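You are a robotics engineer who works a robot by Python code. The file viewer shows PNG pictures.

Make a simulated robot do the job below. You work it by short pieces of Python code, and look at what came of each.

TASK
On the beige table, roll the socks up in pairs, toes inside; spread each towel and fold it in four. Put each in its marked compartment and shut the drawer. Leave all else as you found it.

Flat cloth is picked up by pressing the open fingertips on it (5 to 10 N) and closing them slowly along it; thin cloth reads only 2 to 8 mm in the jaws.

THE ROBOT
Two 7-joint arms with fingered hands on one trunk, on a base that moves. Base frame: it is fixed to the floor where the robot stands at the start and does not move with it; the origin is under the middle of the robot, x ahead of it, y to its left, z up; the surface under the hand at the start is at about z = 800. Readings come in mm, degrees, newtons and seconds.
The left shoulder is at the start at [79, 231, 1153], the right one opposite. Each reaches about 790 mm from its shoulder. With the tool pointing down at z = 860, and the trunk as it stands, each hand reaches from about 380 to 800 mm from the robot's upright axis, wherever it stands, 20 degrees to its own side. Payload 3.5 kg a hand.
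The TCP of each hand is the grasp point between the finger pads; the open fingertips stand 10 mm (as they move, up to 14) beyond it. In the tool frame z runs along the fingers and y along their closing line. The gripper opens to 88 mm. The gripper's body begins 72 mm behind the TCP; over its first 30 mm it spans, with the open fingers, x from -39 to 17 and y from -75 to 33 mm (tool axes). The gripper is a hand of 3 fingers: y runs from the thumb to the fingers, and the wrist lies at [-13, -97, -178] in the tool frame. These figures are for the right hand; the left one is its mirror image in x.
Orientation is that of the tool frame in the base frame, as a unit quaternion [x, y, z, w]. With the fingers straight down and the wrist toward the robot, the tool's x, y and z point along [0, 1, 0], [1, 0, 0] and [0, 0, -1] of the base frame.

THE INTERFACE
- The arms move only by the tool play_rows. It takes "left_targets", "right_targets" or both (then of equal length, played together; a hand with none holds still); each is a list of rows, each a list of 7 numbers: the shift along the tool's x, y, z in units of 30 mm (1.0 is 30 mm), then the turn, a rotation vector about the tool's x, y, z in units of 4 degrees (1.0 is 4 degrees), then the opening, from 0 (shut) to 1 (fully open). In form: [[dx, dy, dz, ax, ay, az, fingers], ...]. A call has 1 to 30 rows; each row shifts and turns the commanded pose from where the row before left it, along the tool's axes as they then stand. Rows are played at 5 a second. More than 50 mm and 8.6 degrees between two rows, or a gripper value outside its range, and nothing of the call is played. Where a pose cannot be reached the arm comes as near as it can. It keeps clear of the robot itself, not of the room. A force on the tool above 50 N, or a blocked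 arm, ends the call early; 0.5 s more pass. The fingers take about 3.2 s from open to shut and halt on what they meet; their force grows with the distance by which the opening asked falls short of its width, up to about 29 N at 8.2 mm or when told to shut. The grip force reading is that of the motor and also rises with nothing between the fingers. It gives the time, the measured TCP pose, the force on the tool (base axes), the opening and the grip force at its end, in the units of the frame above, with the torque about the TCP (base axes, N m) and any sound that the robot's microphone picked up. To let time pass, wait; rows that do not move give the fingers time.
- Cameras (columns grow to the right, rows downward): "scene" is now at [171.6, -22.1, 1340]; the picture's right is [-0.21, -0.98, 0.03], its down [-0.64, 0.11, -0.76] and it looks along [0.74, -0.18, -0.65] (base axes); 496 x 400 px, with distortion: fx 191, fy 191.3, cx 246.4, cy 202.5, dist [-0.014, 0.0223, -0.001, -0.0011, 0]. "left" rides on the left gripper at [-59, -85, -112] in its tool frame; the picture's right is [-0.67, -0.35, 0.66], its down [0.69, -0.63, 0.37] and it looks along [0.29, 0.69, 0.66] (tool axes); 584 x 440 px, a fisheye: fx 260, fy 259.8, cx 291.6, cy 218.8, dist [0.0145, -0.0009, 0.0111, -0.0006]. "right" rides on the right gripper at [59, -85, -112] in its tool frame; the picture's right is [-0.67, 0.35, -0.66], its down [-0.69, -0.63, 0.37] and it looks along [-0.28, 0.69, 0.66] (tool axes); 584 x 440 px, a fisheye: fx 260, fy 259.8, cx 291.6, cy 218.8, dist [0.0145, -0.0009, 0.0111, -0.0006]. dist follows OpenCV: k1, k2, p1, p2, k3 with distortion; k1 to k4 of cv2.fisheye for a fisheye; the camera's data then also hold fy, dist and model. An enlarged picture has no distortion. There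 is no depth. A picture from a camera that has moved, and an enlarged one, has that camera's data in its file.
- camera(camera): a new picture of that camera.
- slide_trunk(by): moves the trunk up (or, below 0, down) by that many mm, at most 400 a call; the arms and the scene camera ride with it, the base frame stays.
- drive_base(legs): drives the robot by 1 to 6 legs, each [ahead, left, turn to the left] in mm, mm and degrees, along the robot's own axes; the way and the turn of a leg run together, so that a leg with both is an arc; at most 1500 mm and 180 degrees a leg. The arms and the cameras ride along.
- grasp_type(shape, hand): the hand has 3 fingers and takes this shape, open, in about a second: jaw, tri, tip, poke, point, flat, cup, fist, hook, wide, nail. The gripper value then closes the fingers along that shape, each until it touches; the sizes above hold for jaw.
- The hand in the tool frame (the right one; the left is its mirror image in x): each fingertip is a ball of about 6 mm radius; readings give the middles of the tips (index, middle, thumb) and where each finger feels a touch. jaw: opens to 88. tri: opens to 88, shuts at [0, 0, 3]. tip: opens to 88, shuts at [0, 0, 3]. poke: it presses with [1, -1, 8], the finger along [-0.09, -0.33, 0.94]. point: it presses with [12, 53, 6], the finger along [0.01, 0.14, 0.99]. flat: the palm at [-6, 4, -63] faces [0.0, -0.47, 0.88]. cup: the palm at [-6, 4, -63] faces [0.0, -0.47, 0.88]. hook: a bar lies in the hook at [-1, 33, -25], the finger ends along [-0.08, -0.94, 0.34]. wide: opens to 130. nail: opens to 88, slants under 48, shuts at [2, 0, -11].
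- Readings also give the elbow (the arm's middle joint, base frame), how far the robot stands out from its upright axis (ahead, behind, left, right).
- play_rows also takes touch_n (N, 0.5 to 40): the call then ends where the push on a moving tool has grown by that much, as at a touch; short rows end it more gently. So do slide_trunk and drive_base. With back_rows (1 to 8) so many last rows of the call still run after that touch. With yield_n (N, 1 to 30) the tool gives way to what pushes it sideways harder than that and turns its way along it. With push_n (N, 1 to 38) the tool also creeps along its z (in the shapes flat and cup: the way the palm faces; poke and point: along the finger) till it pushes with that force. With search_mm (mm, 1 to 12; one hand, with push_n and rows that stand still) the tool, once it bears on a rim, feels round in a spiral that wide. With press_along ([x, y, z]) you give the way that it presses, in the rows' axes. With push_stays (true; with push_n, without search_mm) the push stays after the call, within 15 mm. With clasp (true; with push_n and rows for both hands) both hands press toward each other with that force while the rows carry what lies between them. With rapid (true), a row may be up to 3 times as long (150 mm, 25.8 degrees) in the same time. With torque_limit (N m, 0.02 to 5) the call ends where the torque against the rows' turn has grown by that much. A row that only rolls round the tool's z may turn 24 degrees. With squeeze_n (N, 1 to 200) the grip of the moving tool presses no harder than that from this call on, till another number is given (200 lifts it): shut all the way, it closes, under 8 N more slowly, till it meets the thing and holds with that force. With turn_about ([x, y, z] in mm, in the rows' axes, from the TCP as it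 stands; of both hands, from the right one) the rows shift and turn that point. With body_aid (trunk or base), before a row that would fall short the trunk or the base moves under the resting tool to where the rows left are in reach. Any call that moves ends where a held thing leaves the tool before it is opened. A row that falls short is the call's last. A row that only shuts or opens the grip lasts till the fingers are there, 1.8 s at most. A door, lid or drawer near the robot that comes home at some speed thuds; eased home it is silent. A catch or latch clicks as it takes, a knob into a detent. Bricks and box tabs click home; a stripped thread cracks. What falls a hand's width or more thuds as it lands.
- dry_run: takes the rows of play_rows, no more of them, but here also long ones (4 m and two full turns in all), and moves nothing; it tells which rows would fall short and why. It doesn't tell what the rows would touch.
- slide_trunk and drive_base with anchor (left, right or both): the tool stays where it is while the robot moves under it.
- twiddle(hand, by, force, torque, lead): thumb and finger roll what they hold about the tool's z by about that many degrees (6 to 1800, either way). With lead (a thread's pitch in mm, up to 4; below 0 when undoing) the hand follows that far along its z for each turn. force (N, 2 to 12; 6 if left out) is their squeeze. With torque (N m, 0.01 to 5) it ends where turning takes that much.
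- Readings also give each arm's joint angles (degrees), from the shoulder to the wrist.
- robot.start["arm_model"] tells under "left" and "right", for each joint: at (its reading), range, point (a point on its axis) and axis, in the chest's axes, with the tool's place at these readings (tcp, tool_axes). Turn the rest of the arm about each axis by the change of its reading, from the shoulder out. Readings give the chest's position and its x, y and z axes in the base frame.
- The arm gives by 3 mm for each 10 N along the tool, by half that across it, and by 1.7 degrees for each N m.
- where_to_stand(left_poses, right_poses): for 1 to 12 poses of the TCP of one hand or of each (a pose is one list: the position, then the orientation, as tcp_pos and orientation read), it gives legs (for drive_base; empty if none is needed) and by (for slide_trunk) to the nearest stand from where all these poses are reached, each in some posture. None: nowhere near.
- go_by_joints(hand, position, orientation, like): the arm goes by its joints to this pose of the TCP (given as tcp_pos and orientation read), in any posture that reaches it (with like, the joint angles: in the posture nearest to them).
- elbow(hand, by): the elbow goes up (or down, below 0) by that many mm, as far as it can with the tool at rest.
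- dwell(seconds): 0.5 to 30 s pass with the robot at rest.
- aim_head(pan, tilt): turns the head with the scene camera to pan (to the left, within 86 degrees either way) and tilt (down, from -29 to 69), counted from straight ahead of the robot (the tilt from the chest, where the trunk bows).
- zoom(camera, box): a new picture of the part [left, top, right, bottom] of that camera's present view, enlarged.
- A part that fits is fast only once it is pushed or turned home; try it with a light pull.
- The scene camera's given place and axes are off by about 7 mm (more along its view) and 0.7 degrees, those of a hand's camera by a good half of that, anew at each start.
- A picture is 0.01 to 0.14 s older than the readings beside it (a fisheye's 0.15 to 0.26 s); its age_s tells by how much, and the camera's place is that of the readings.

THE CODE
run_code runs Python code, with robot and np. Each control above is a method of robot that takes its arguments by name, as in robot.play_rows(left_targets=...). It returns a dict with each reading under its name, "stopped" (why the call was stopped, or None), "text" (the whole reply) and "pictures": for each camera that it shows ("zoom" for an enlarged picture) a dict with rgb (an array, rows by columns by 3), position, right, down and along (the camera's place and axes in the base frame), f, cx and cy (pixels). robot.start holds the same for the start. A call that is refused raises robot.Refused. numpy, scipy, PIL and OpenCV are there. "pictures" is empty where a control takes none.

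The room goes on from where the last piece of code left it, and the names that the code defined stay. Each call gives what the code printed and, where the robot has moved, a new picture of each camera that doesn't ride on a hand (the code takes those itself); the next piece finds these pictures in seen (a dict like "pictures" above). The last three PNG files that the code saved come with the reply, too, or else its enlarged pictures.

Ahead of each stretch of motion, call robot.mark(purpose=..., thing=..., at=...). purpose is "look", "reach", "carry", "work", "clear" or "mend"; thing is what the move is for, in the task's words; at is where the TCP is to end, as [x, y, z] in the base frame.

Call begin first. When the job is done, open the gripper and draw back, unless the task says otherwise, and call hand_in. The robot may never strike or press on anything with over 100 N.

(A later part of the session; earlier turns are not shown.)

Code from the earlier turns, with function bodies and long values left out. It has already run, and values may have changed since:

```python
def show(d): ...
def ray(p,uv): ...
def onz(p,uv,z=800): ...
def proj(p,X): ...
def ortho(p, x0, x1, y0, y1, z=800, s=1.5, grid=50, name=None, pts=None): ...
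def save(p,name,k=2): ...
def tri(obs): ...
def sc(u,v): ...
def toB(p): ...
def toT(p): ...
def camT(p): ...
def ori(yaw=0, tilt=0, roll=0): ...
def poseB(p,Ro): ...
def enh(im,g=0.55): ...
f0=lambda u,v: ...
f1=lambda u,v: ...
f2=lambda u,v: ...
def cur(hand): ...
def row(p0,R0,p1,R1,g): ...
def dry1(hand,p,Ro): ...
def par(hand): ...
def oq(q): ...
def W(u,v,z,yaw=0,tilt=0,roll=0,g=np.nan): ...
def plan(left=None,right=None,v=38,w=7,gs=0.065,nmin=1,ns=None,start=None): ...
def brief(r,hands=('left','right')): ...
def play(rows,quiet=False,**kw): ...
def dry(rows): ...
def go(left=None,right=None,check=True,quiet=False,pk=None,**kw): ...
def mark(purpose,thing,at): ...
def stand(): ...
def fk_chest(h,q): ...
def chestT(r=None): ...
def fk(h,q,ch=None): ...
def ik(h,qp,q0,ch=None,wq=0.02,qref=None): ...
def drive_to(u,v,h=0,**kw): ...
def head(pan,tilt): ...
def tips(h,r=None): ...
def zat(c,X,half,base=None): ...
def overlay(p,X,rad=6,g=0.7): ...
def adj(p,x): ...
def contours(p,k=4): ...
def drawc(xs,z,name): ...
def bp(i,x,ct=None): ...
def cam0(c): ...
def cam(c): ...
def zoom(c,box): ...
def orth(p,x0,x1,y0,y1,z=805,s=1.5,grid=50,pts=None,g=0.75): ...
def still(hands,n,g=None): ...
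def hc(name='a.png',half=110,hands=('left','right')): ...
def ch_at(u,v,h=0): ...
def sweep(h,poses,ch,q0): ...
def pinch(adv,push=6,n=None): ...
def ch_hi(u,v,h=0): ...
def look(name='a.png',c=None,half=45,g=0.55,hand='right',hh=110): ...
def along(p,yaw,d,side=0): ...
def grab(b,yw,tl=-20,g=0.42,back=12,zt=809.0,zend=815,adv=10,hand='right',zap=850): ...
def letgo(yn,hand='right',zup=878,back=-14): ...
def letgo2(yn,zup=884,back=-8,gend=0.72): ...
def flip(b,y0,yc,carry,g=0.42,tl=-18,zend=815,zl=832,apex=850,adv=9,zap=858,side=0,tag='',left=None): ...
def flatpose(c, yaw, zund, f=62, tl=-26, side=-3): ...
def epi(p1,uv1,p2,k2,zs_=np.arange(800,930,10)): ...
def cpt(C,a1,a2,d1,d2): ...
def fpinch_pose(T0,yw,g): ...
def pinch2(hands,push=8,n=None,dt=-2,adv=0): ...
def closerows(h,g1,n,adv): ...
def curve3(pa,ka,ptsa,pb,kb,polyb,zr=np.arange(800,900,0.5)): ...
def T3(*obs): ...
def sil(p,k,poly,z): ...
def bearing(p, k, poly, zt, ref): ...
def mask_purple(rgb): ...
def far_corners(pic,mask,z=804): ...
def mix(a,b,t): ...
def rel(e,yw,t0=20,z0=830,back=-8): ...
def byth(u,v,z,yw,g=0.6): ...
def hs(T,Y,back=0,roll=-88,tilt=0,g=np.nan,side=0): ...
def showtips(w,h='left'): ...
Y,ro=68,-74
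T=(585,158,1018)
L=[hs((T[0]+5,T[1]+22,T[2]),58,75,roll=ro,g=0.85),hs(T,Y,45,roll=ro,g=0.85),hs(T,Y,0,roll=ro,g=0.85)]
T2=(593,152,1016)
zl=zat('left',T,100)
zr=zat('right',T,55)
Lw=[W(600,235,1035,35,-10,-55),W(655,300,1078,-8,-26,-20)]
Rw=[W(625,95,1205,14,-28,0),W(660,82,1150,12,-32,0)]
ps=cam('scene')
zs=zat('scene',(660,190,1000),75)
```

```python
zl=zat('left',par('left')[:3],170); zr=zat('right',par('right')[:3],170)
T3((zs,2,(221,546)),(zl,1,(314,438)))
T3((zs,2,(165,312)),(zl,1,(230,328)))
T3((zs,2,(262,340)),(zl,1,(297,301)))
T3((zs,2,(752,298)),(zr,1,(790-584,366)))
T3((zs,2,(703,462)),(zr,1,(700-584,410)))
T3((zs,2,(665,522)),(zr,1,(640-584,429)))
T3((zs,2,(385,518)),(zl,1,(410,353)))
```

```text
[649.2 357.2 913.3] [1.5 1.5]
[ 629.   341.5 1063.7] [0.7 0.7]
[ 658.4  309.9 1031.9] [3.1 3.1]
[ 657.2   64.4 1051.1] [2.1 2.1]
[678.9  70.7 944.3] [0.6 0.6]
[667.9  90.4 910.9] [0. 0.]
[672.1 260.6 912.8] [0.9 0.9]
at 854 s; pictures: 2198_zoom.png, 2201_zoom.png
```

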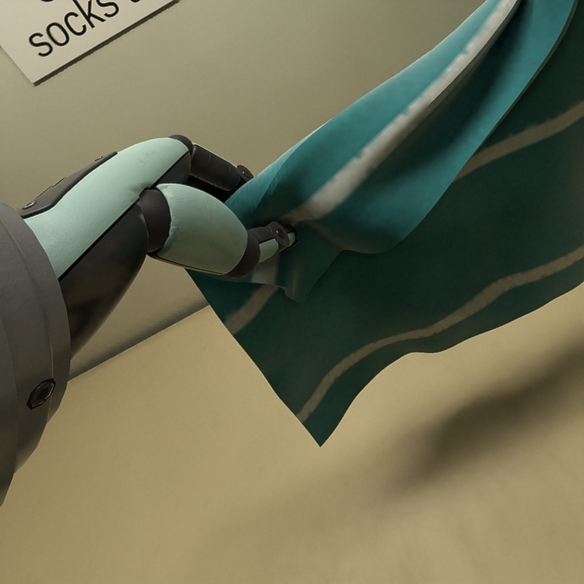

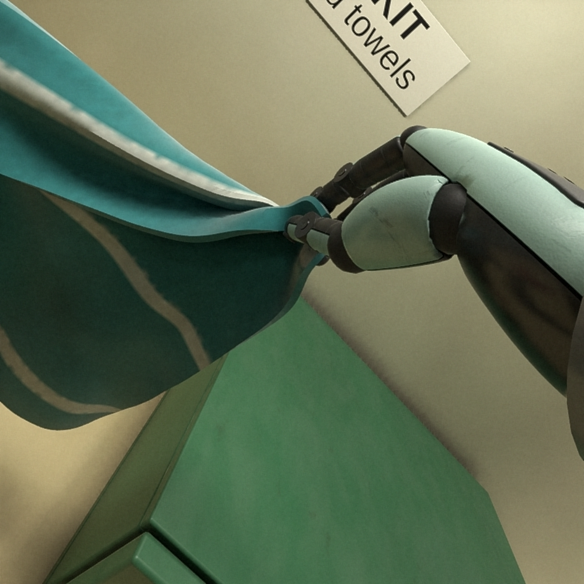

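```python
vR,vL=68,284
Rw=[W(735,vR+4,1056,12,-32,0),W(700,vR,1024,12,-32,0),W(615,vR,955,12,-28,0),W(462,vR,868,14,-16,0),W(462,vR,826,14,-10,0)]
Lw=[W(735,vL+4,984,-8,-28,-20),W(700,vL,952,-8,-28,-18),W(618,vL,888,-10,-18,-14),W(514,vL,862,-14,10,-4),W(530,vL,825,-16,8,0)]
print(dry(plan(right=Rw,left=Lw,v=45)))
mark('work','teal towel: lay it flat on the table',(462,vR,826))
r=go(right=Rw,left=Lw,v=[30,24,24,24,14])
ps=cam('scene'); save(ps,'s.png',2)
hc('a.png',150)
```

```text
(True, 'every row is in reach')
t=858.6 stop=None
 left [529.3 283.1 824.8 -16.    8.1  -0.3] F=[-1.8  0.9  3.2] w=2.4 gf=28.9 el=[306. 549. 954.]
 right [460.3  67.1 827.4  14.1  -9.7   0.2] F=[ 0.9 -1.   1.8] w=0.0 gf=29.0 el=[ 290. -257. 1026.]
  | left joints allow a turn about the tool's z of: [150.0, -50.0]
  | right joints allow a turn about the tool's z of: [50.0, -60.0]
at 859 s; pictures: scene, s.png, a.png
```

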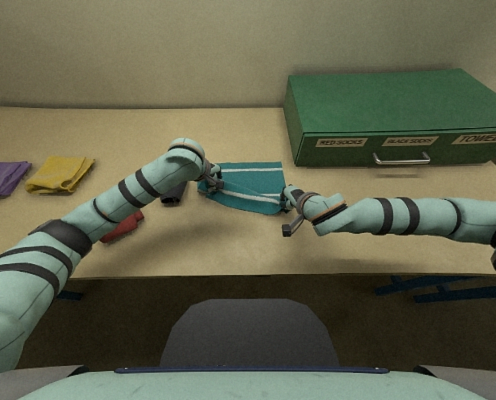

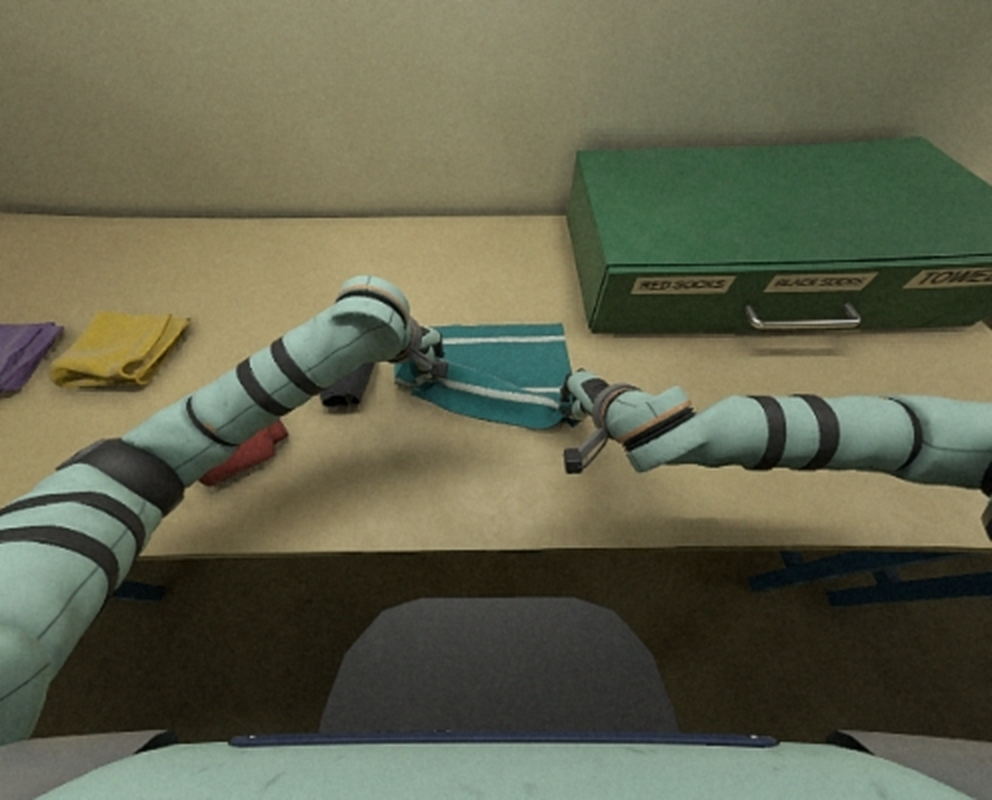

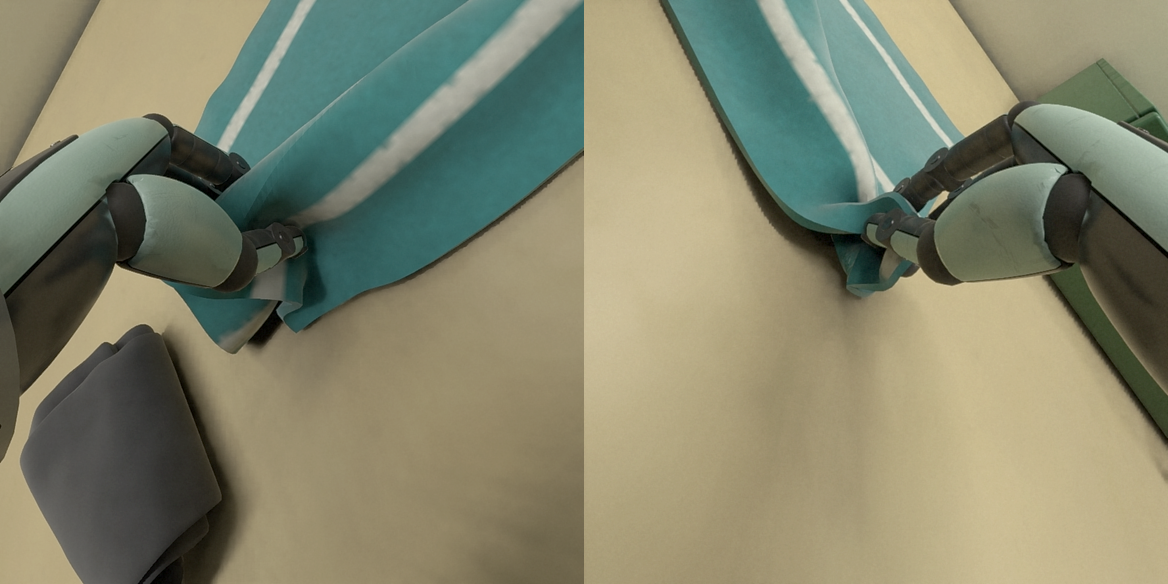

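```python
r=go(right=[W(455,vR,819,12,-5,0)],left=[W(528,vL,817,-14,-1,0)],v=6,w=4,quiet=True)
n=15
rows={'left':[[0,0,0,0,0,0,0.]]*2+closerows('left',1.0,n,-42),'right':[[0,0,0,0,0,0,0.]]*2+closerows('right',0.62,n,-26)}
r=play(rows,push_n=3)
ps=cam('scene'); save(ps,'s.png',2)
hc('a.png',170)
```

```text
t=863.5 stop=None
 left [487.6 294.8 816.  -14.2  -1.    0.2] F=[1.9 1.7 1.1] w=87.3 gf=0.1 el=[260. 578. 929.]
 right [430.3  62.4 815.3  11.9  -4.8  -0.1] F=[ 0.4 -0.2  2. ] w=55.0 gf=0.1 el=[ 284. -256. 1017.]
  | left joints allow a turn about the tool's z of: [300.0, -70.0]
  | right joints allow a turn about the tool's z of: [40.0, -60.0]
at 863 s; pictures: scene, s.png, a.png
```

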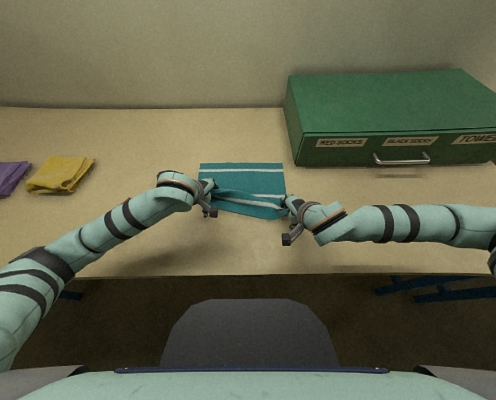

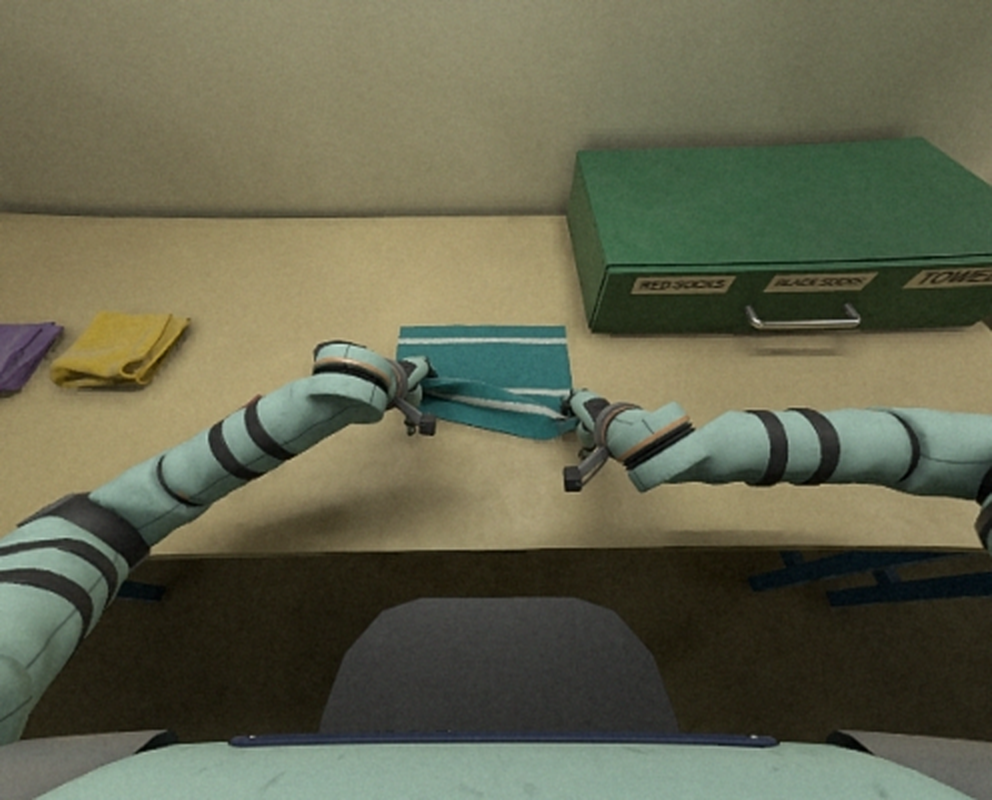

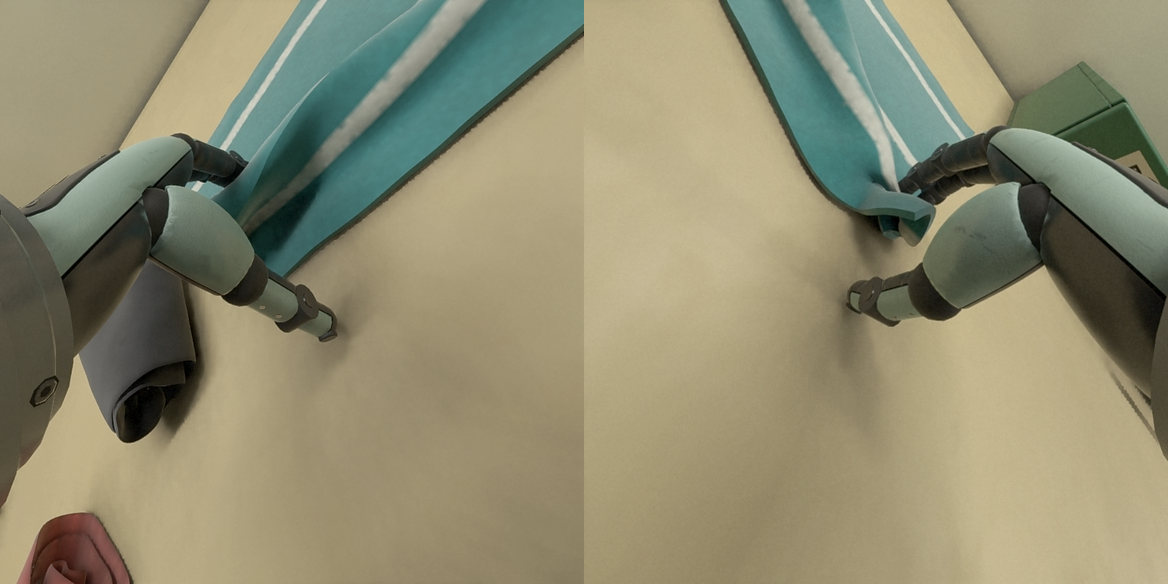

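```python
mark('clear','teal towel',(430,40,890))
r=go(right=[W(434,60,850,12,-5,0,0.62),W(425,25,895,16,-5,0,0.6)],left=[W(490,296,855,-14,-1,0,0.95),W(465,345,900,-25,-4,0,0.65)],v=[14,22])
ps=cam('scene'); save(ps,'s.png',2)
zs=zat('scene',(520,190,810),62); save(enh(zs['rgb'],.7),'z.png',2)
hc('a.png',190)
```

```text
t=865.7 stop=None
 left [464.9 344.4 900.6 -24.7  -4.2   0. ] F=[-0.2  1.1  1.4] w=50.4 gf=0.2 el=[239. 640. 978.]
 right [425.3  25.5 894.2  16.1  -5.2   0.1] F=[ 1.1 -0.8  0.8] w=53.2 gf=0.0 el=[ 262. -299. 1087.]
  | left joints allow a turn about the tool's z of: [290.0, -40.0]
  | right joints allow a turn about the tool's z of: [40.0, -310.0]
at 866 s; pictures: scene, s.png, z.png, a.png
```

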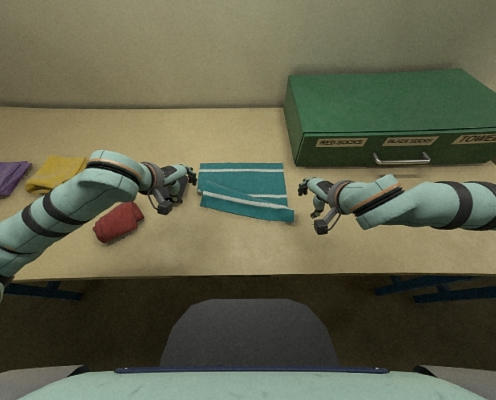

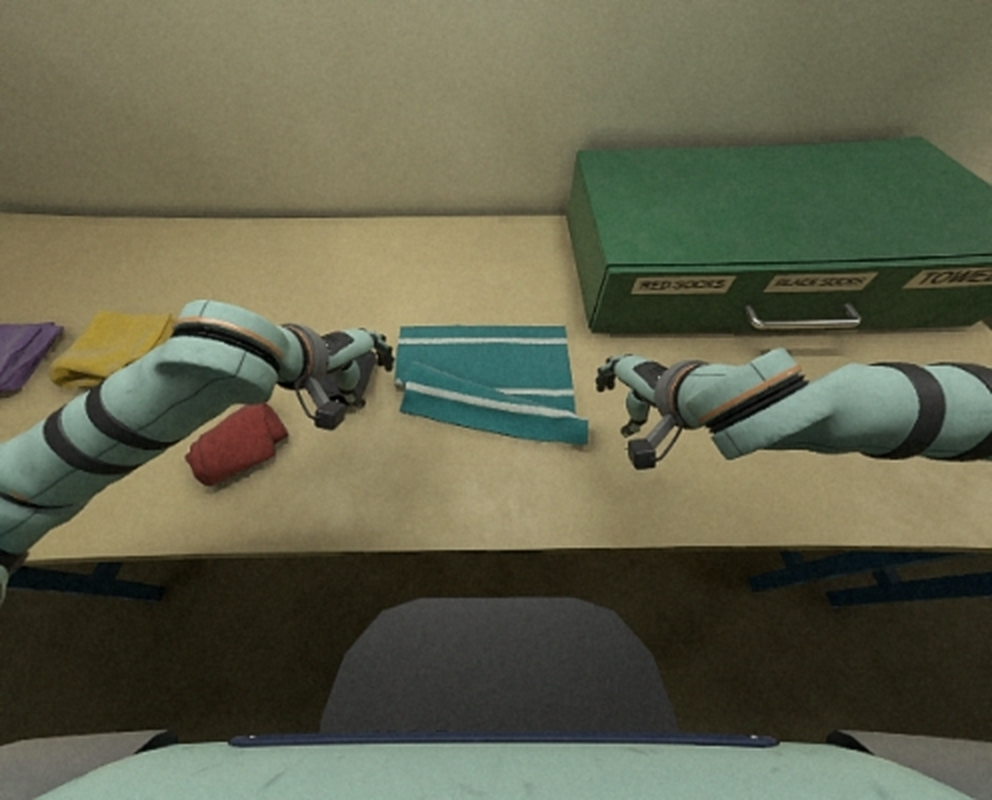

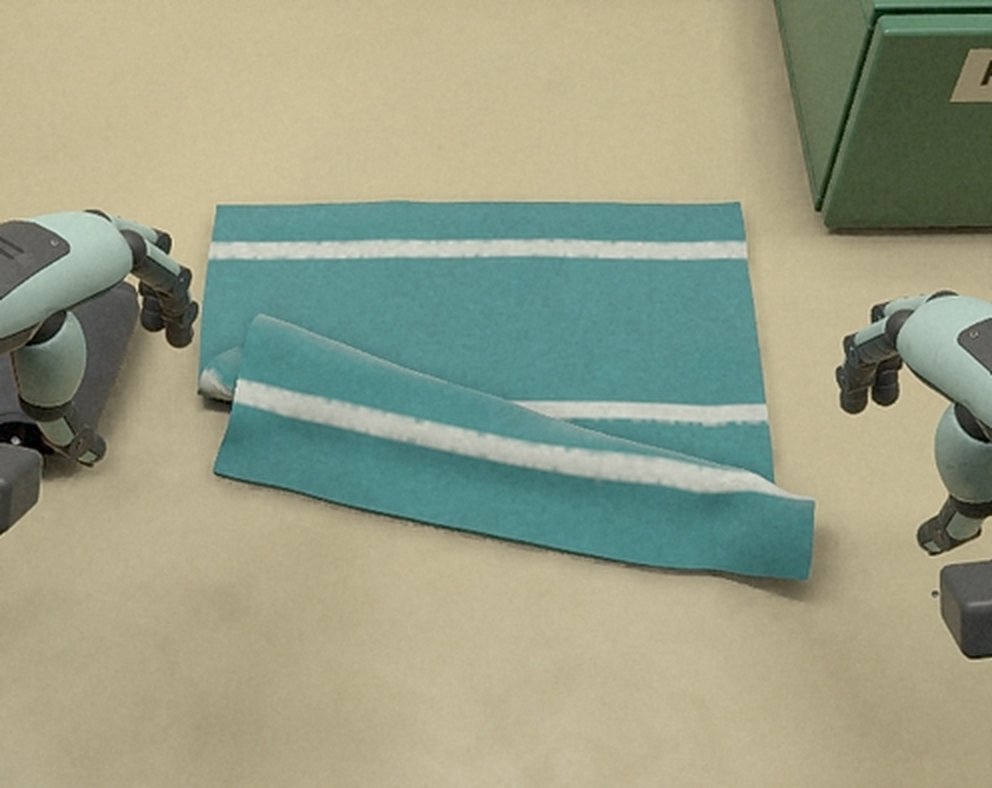

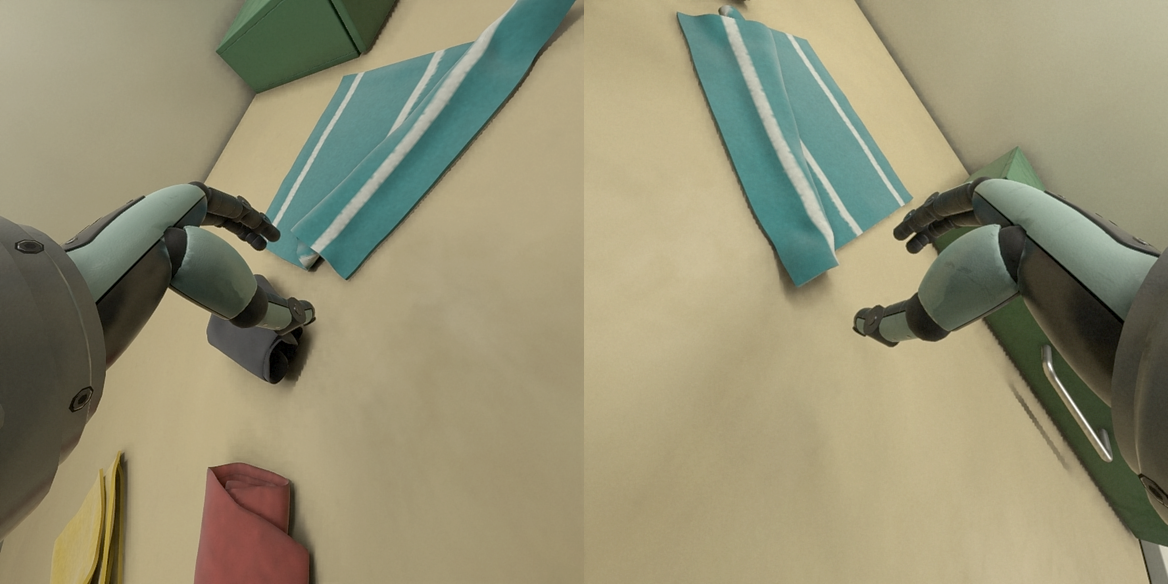

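```python
zl=zat('left',(480,300,810),70); zr=zat('right',(450,60,810),70)
save(enh(zl['rgb'],.7),'l.png',1.5); save(enh(zr['rgb'],.7),'r.png',1.5)
for n,uv in dict(G4=(217,206),G2=(739,202),G3=(215,472),G1=(807,579),e1=(290,490),e2=(450,527),e3=(650,567),e4=(740,573),lowfold=(203,398),rmid=(768,413),r2=(775,485)).items():
    print(n,onz(zs,np.array(uv)/2,804).round(1))
```

```text
G4 [[661.8 351.5 804. ]]
G2 [[659.2  51.8 804. ]]
G3 [[482.4 331.8 804. ]]
G1 [[418.8  47.3 804. ]]
e1 [[471.4 293.7 804. ]]
e2 [[449.4 214.9 804. ]]
e3 [[426.3 120.3 804. ]]
e4 [[422.4  78.3 804. ]]
lowfold [[527.3 343.2 804. ]]
rmid [[512.9  53.7 804. ]]
r2 [[470.2  55.7 804. ]]
at 866 s; pictures: l.png, r.png
```

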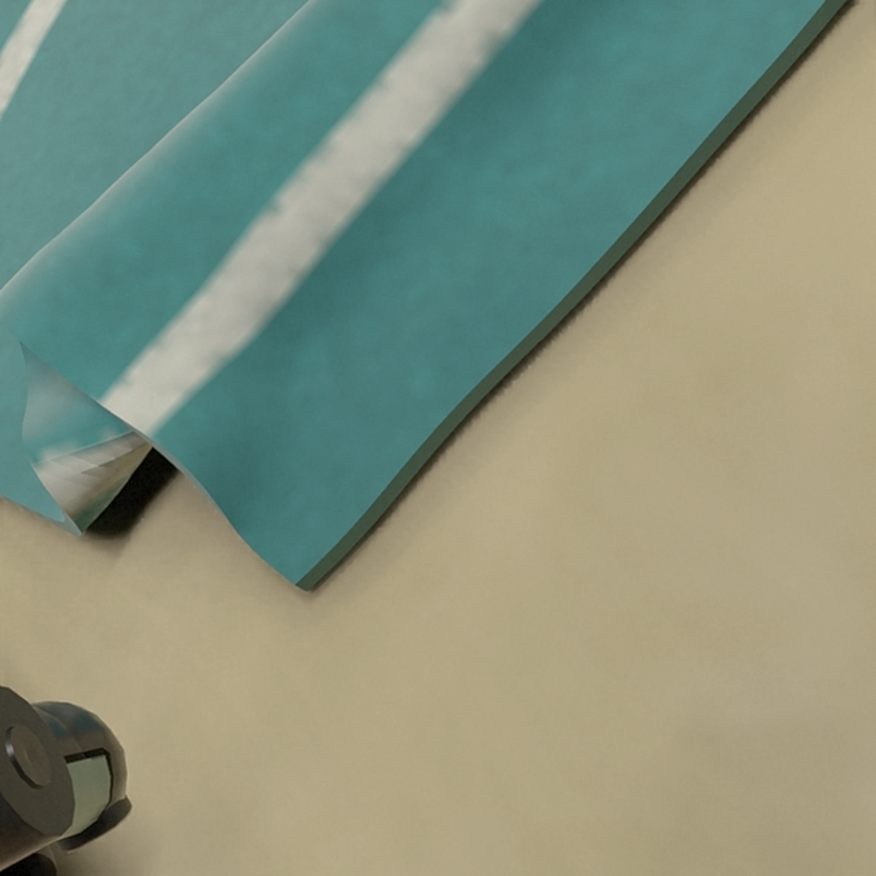

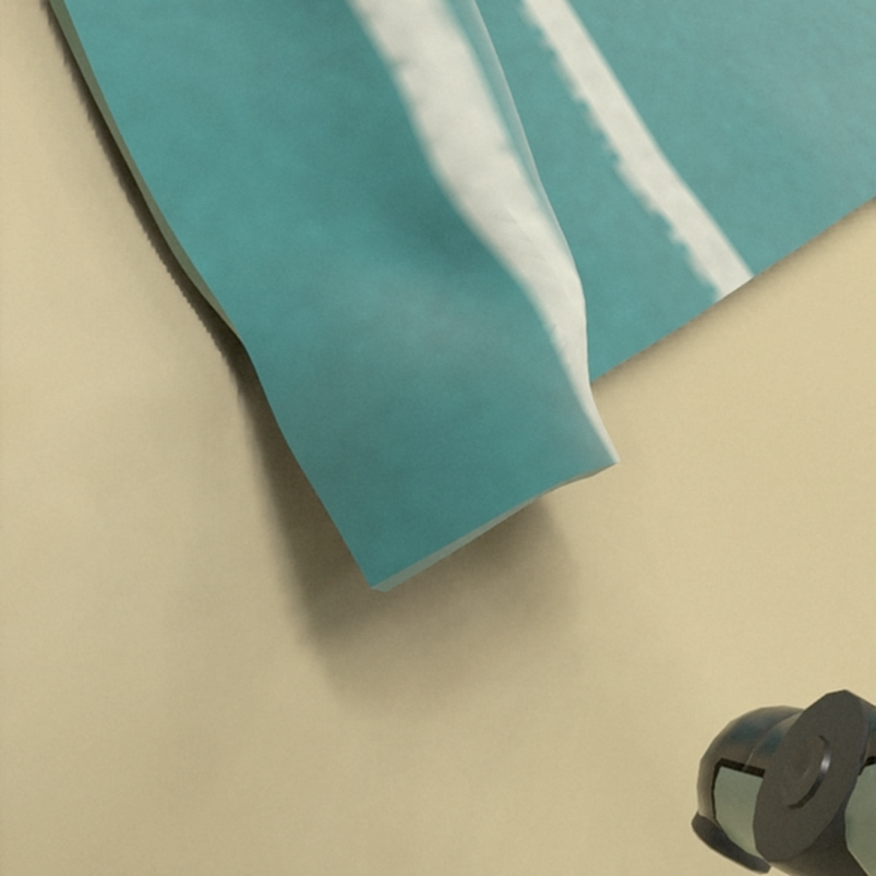

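```python
print('G1'); T3((zs,2,(807,579)),(zr,1.5,(375,586)))
print('stripe r'); T3((zs,2,(814,501)),(zr,1.5,(617,462)))
print('edge'); T3((zs,2,(730,572)),(zr,1.5,(245,345)))
print('G3'); T3((zs,2,(215,472)),(zl,1.5,(298,583)))
print('stripe l'); T3((zs,2,(236,391)),(zl,1.5,(125,418)))
for w in [W(385,322,812,-25,-4,0),W(385,322,812,-40,-4,0),W(372,322,815,-25,-22,0),W(372,322,815,-45,-22,0)]:
    print(w[:5],dry(plan(left=[w]))[1][:150])
print(stand())
```

```text
G1
[416.9  48.6 808.7] [0.3 0.3]
stripe r
[450.6  42.7 823.7] [1.2 1.2]
edge
[416.4  85.8 819. ] [0.7 0.7]
G3
[482.6 331.8 804. ] [0.2 0.2]
stripe l
[517.1 321.2 824.2] [0.1 0.1]
[385. 322. 812. -25.  -4.] every row is in reach
[385. 322. 812. -40.  -4.] every row is in reach
[372. 322. 815. -25. -22.] every row is in reach
[372. 322. 815. -45. -22.] every row is in reach
[ 19.6 181.6  -0.7]
at 866 s; pictures: scene
```

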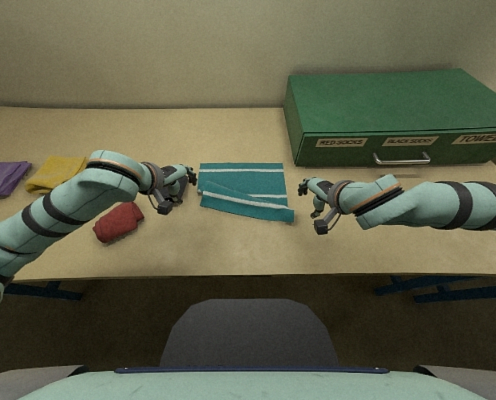

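```python
def thw(u,v,z,yw,tl,g=0.6):
    w=W(u,v,z,yw,tl,0,g); w[:3]-=oq(w).apply([0,-(g*88+12)/2,2]); return w
a=thw(490,305,813,-22,-17); b=thw(432,73,813,14,-17)
up=np.array([0,0,28,0,0,0,0])
mark('work','teal towel: draw the pleat flat',a)
r=go(left=[a+up,a],right=[b+up,b],v=[22,9],quiet=True)
r=play(still(['left','right'],3),push_n=4)
print(tips('left')[2],tips('right')[2])
pl_,pr_=par('left'),par('right')
a2=pl_+np.array([-122,20,0,-3,0,0,0]); b2=pr_+np.array([-62,2,0,0,0,0,0])
r=go(left=[a2],right=[b2],v=11,pk=dict(push_n=4))
ps=cam('scene'); save(ps,'s.png',2)
hc('a.png',170)
```

```text
t=869.6 stop=None
 left [518.4 294.3 823.6 -21.9 -17.    0.1] F=[-0.5  0.2  3.4] w=52.6 gf=0.1 el=[219. 586. 908.]
 right [463.   80.9 822.6  13.8 -17.   -0.4] F=[0.2 0.2 3. ] w=52.8 gf=0.1 el=[ 281. -247.  999.]
  | left_mean force: [0.21, 1.15, 2.9]
  | right_mean force: [0.36, -0.01, 1.3]
  | left joints allow a turn about the tool's z of: [290.0, -70.0]
  | right joints allow a turn about the tool's z of: [90.0, -210.0]
[489.9 306.4 811.9] [433.5  73.4 810.1]
t=872.5 stop=None
 left [398.3 313.3 821.2 -25.2 -16.9  -0. ] F=[ 3.9  0.4 15.8] w=56.1 gf=0.1 el=[126. 626. 905.]
 right [401.9  83.4 821.5  13.9 -16.8  -0.3] F=[ 4.  -0.4 11. ] w=54.3 gf=0.1 el=[ 254. -250.  969.]
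  | left joints allow a turn about the tool's z of: [340.0, -70.0]
  | right joints allow a turn about the tool's z of: [80.0, -190.0]
at 872 s; pictures: scene, s.png, a.png
```

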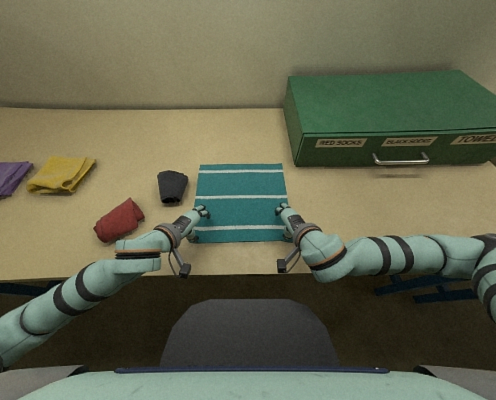

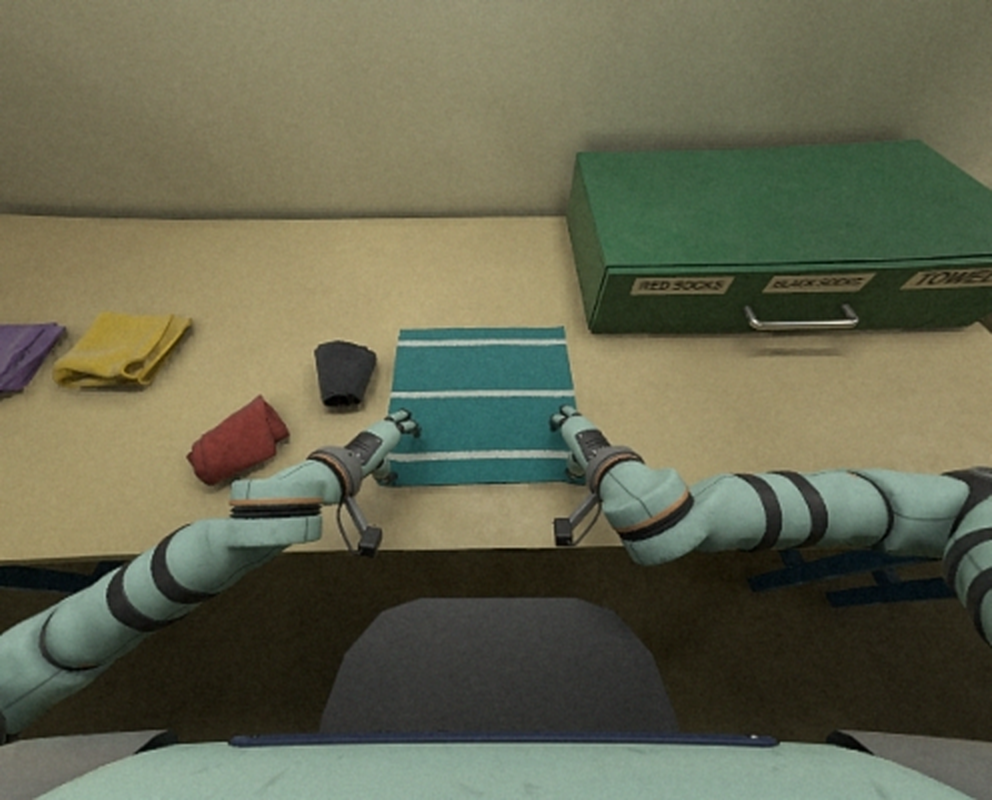

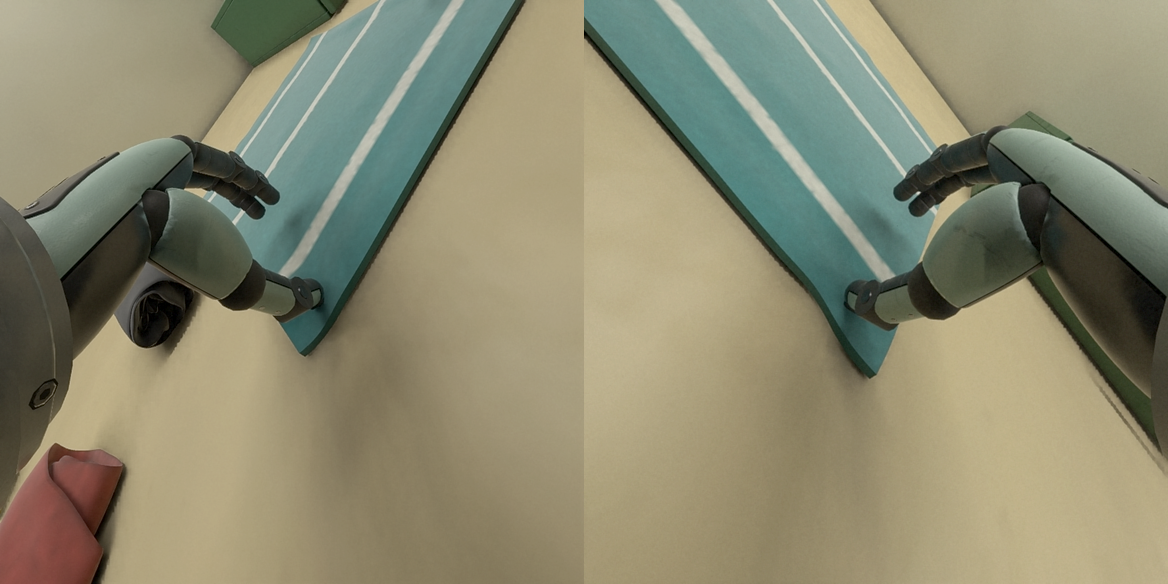

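```python
zl=zat('left',par('left')[:3],170); zr=zat('right',par('right')[:3],170)
zs=zat('scene',(500,200,805),70); save(enh(zs['rgb'],.7),'z.png',2)
print('G3',onz(zl,(305,353),804).round(1),[onz(zl,uv,805)[0].round(1) for uv in [(345,290),(410,190),(500,25)]])
print('G1',onz(zr,(872-584,376),804).round(1),[onz(zr,uv,805)[0].round(1) for uv in [(812-584,283),(720-584,178),(600-584,38)]])
for uv in [(400,330),(564,326)]: print(onz(ps,np.array(uv)/2,804).round(1))
for wl,wr in [(W(386,322,812,-20,-4,0),W(386,76,812,14,-4,0)),(W(386,318,812,-28,-4,0),W(386,80,812,22,-4,0))]:
    print(dry(plan(left=[wl],right=[wr])))
```

```text
G3 [[359.9 349.9 804. ]] [array([357.9, 316.5, 805. ]), array([355.5, 261.2, 805. ]), array([360.4, 158.1, 805. ])]
G1 [[355.4  49.1 804. ]] [array([361.3,  94.6, 805. ]), array([359.9, 151.8, 805. ]), array([359.1, 220.9, 805. ])]
[[655.1 352.5 804. ]]
[[659.5  52.2 804. ]]
(True, 'every row is in reach')
(True, 'every row is in reach')
at 872 s; pictures: scene, z.png
```

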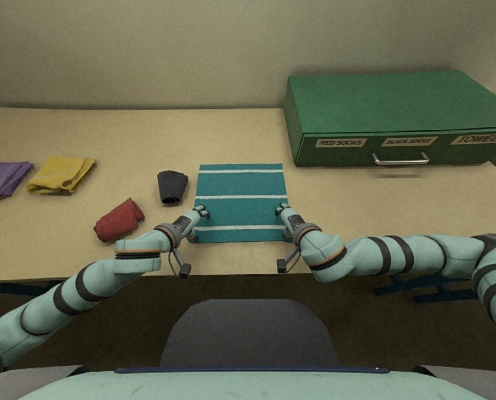

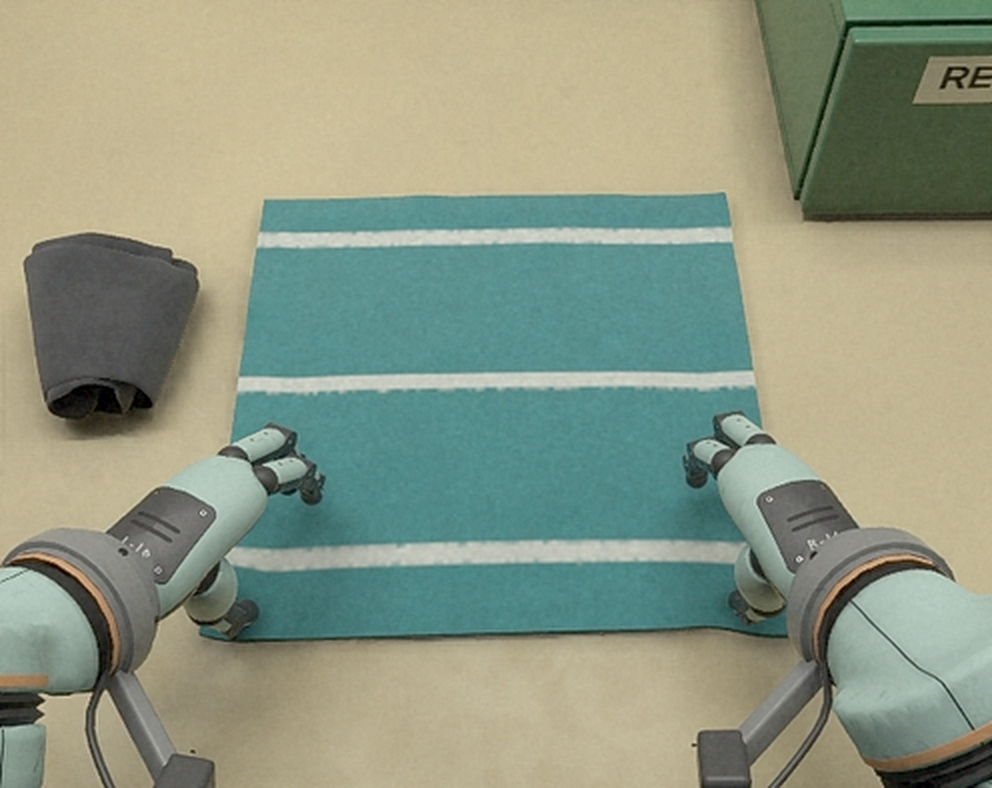

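```python
yl,yr=-14,12
cl=fpinch_pose(along((358,327),yl,-8),yl,0.6); cr=fpinch_pose(along((357,72),yr,-8),yr,0.6)
pl_,pr_=par('left'),par('right'); u_=np.array([-2,0,12,0,2,0,0])
Lw=[pl_+u_,W(*cl,827,yl,-5,0,0.6),W(*cl,812,yl,-3.2,0,0.6)]
Rw=[pr_+u_,W(*cr,827,yr,-5,0,0.6),W(*cr,812,yr,-3.2,0,0.6)]
mark('reach','teal towel near corners',(*cl,812))
r=go(left=Lw,right=Rw,v=[9,12,7],quiet=True)
r=play(still(['left','right'],4),push_n=8)
print(tips('left'),tips('right'))
hc('a.png',100)
```

```text
t=875.6 stop=None
 left [381.4 321.2 812.  -14.   -3.2  -0.1] F=[0.7 1.8 7.7] w=52.8 gf=0.1 el=[140. 585. 875.]
 right [381.   76.9 811.5  12.1  -3.3   0.2] F=[ 2.1 -1.2  6.9] w=52.8 gf=0.0 el=[ 262. -245.  971.]
  | left_mean force: [0.57, 1.69, 9.51]
  | right_mean force: [1.81, -1.51, 8.5]
  | right_touch: [-, -, [2.9, -37.6, 10.0]]
  | left joints allow a turn about the tool's z of: [310.0, -60.0]
  | right joints allow a turn about the tool's z of: [60.0, -70.0]
[[412.3 307.8 811.4]
 [415.2 322.1 811.3]
 [349.2 329.6 807.2]] [[412.1  88.4 810.2]
 [414.5  73.8 810.6]
 [348.9  70.9 806.5]]
at 876 s; pictures: scene, a.png
```

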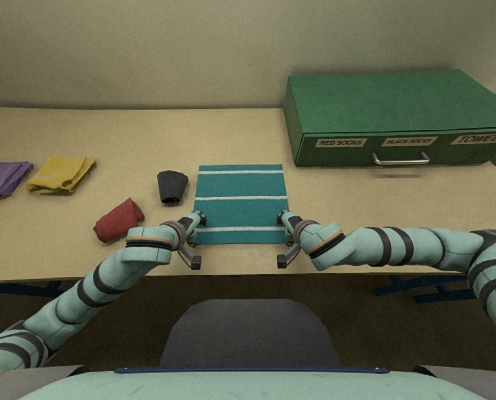

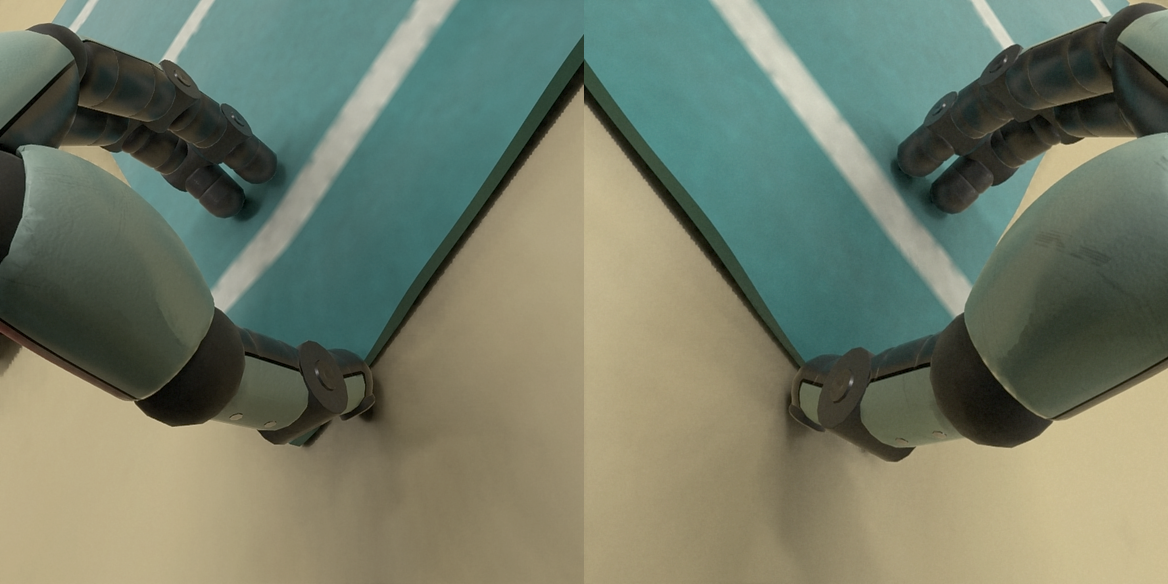

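```python
zl=zat('left',par('left')[:3],100); zr=zat('right',par('right')[:3],100)
print([onz(zl,uv,805)[0].round(1) for uv in [(570,50),(480,190),(410,290),(372,352),(300,445)]])
print([onz(zr,uv,805)[0].round(1) for uv in [(10,80),(130,230),(190,310),(222,360)]])
ps=cam('scene')
z1=zat('left',tips('left')[2],30); z2=zat('right',tips('right')[2],30)
save(np.hstack([enh(z1['rgb'],.6),enh(z2['rgb'],.6)]),'a.png',1)
```

```text
[array([359. , 244.8, 805. ]), array([355.7, 280.1, 805. ]), array([354.4, 306.5, 805. ]), array([352.5, 322.2, 805. ]), array([352.7, 348.9, 805. ])]
[array([355.7, 145.2, 805. ]), array([355.4, 107.5, 805. ]), array([354.5,  86.9, 805. ]), array([353. ,  74.8, 805. ])]
at 876 s; pictures: a.png
```

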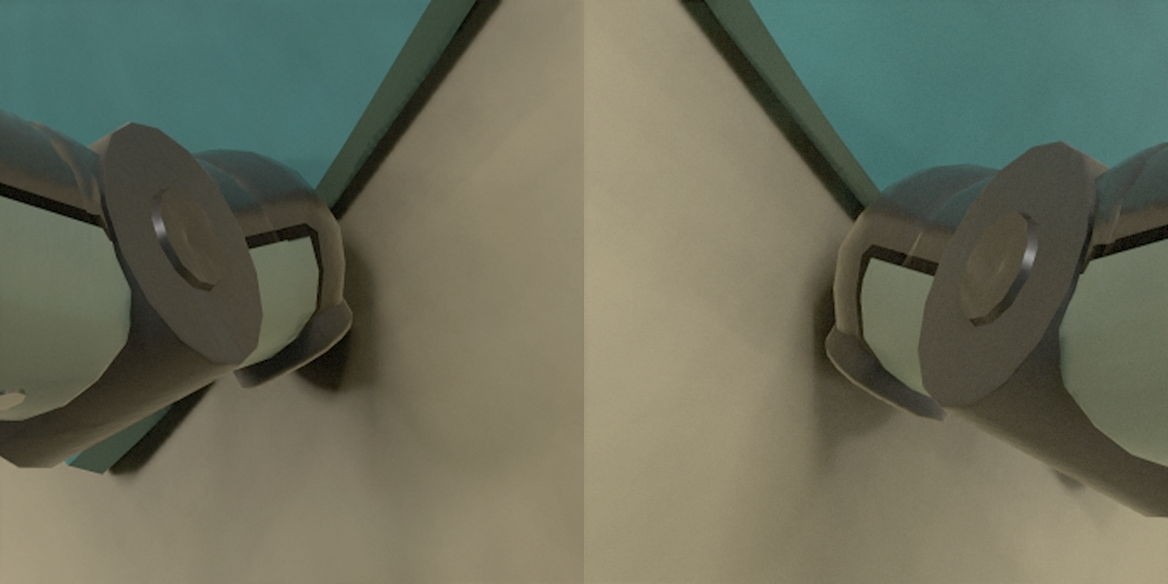

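```python
rows={h:closerows(h,0,14,18)+[[0,0,0,0,0,0,0.]]*2 for h in ('left','right')}
r=play(rows,push_n=8)
ps=cam('scene'); save(ps,'s.png',2)
hc('a.png',100)
for uv in [(400,330),(564,326)]: print(onz(ps,np.array(uv)/2,804).round(1))
```

```text
t=879.3 stop=None
 left [398.7 316.4 810.9 -14.1  -3.6  -0.2] F=[-0.2 -0.7  8.7] w=5.5 gf=28.8 el=[153. 580. 875.]
 right [398.1  82.  810.3  12.2  -3.8   0.3] F=[-1.6  2.3  8.9] w=10.3 gf=29.4 el=[ 268. -241.  973.]
  | left_mean force: [-1.18, -0.43, 8.04]
  | right_mean force: [-1.55, 2.16, 8.68]
  | left joints allow a turn about the tool's z of: [310.0, -60.0]
  | right joints allow a turn about the tool's z of: [40.0, -70.0]
[[654.9 352.5 804. ]]
[[659.2  52.2 804. ]]
at 879 s; pictures: scene, s.png, a.png
```

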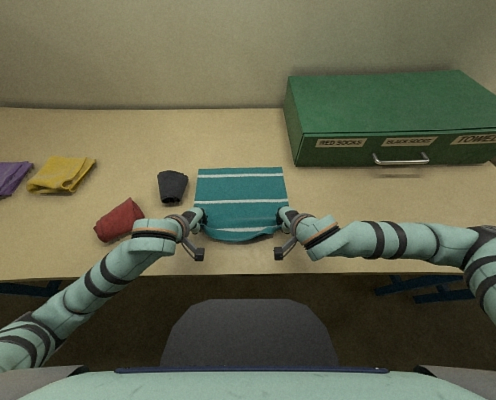

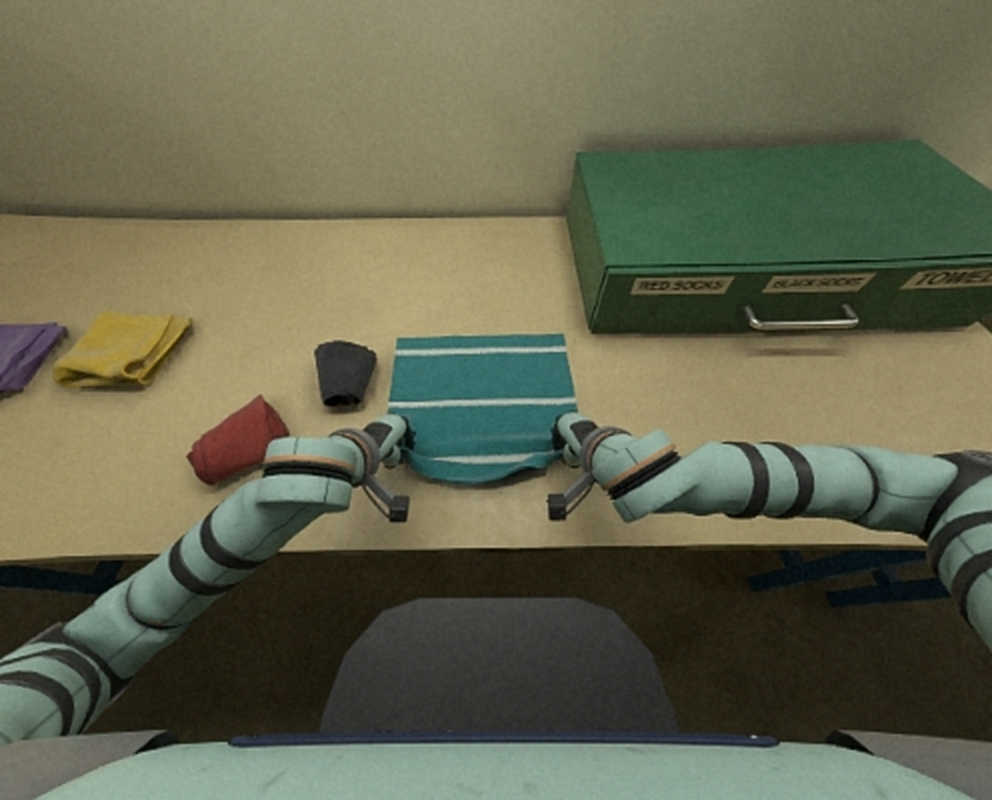

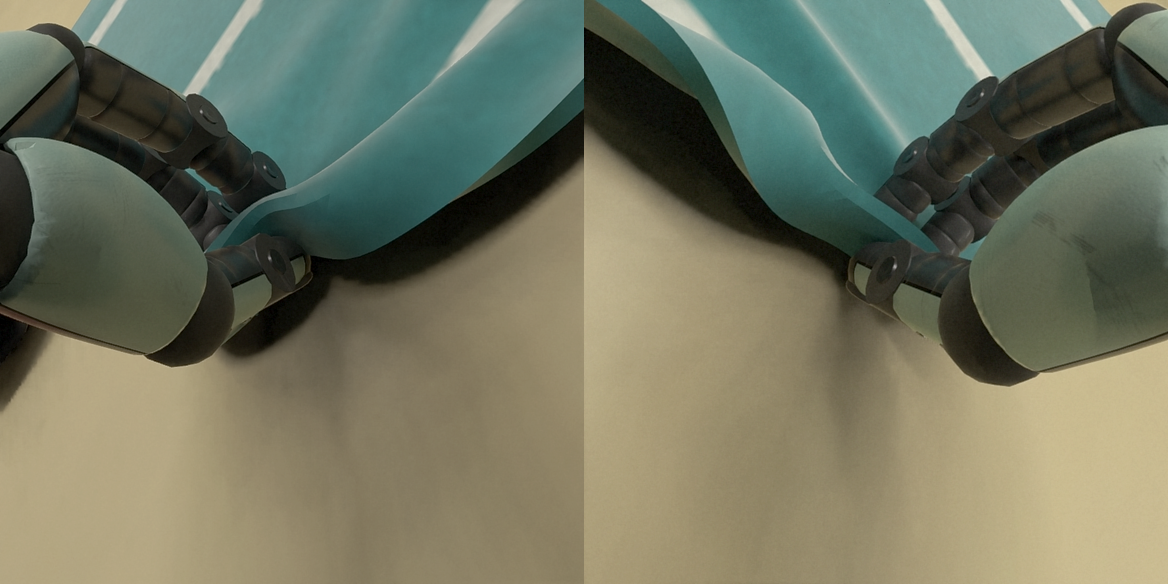

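```python
zs=zat('scene',(560,200,805),55); save(enh(zs['rgb'],.7),'z.png',2)
for uv in [(397,338),(563,334)]: print(onz(ps,np.array(uv)/2,804).round(1))
```

```text
[[635.5 355.7 804. ]]
[[639.6  56.3 804. ]]
at 879 s; pictures: z.png
```

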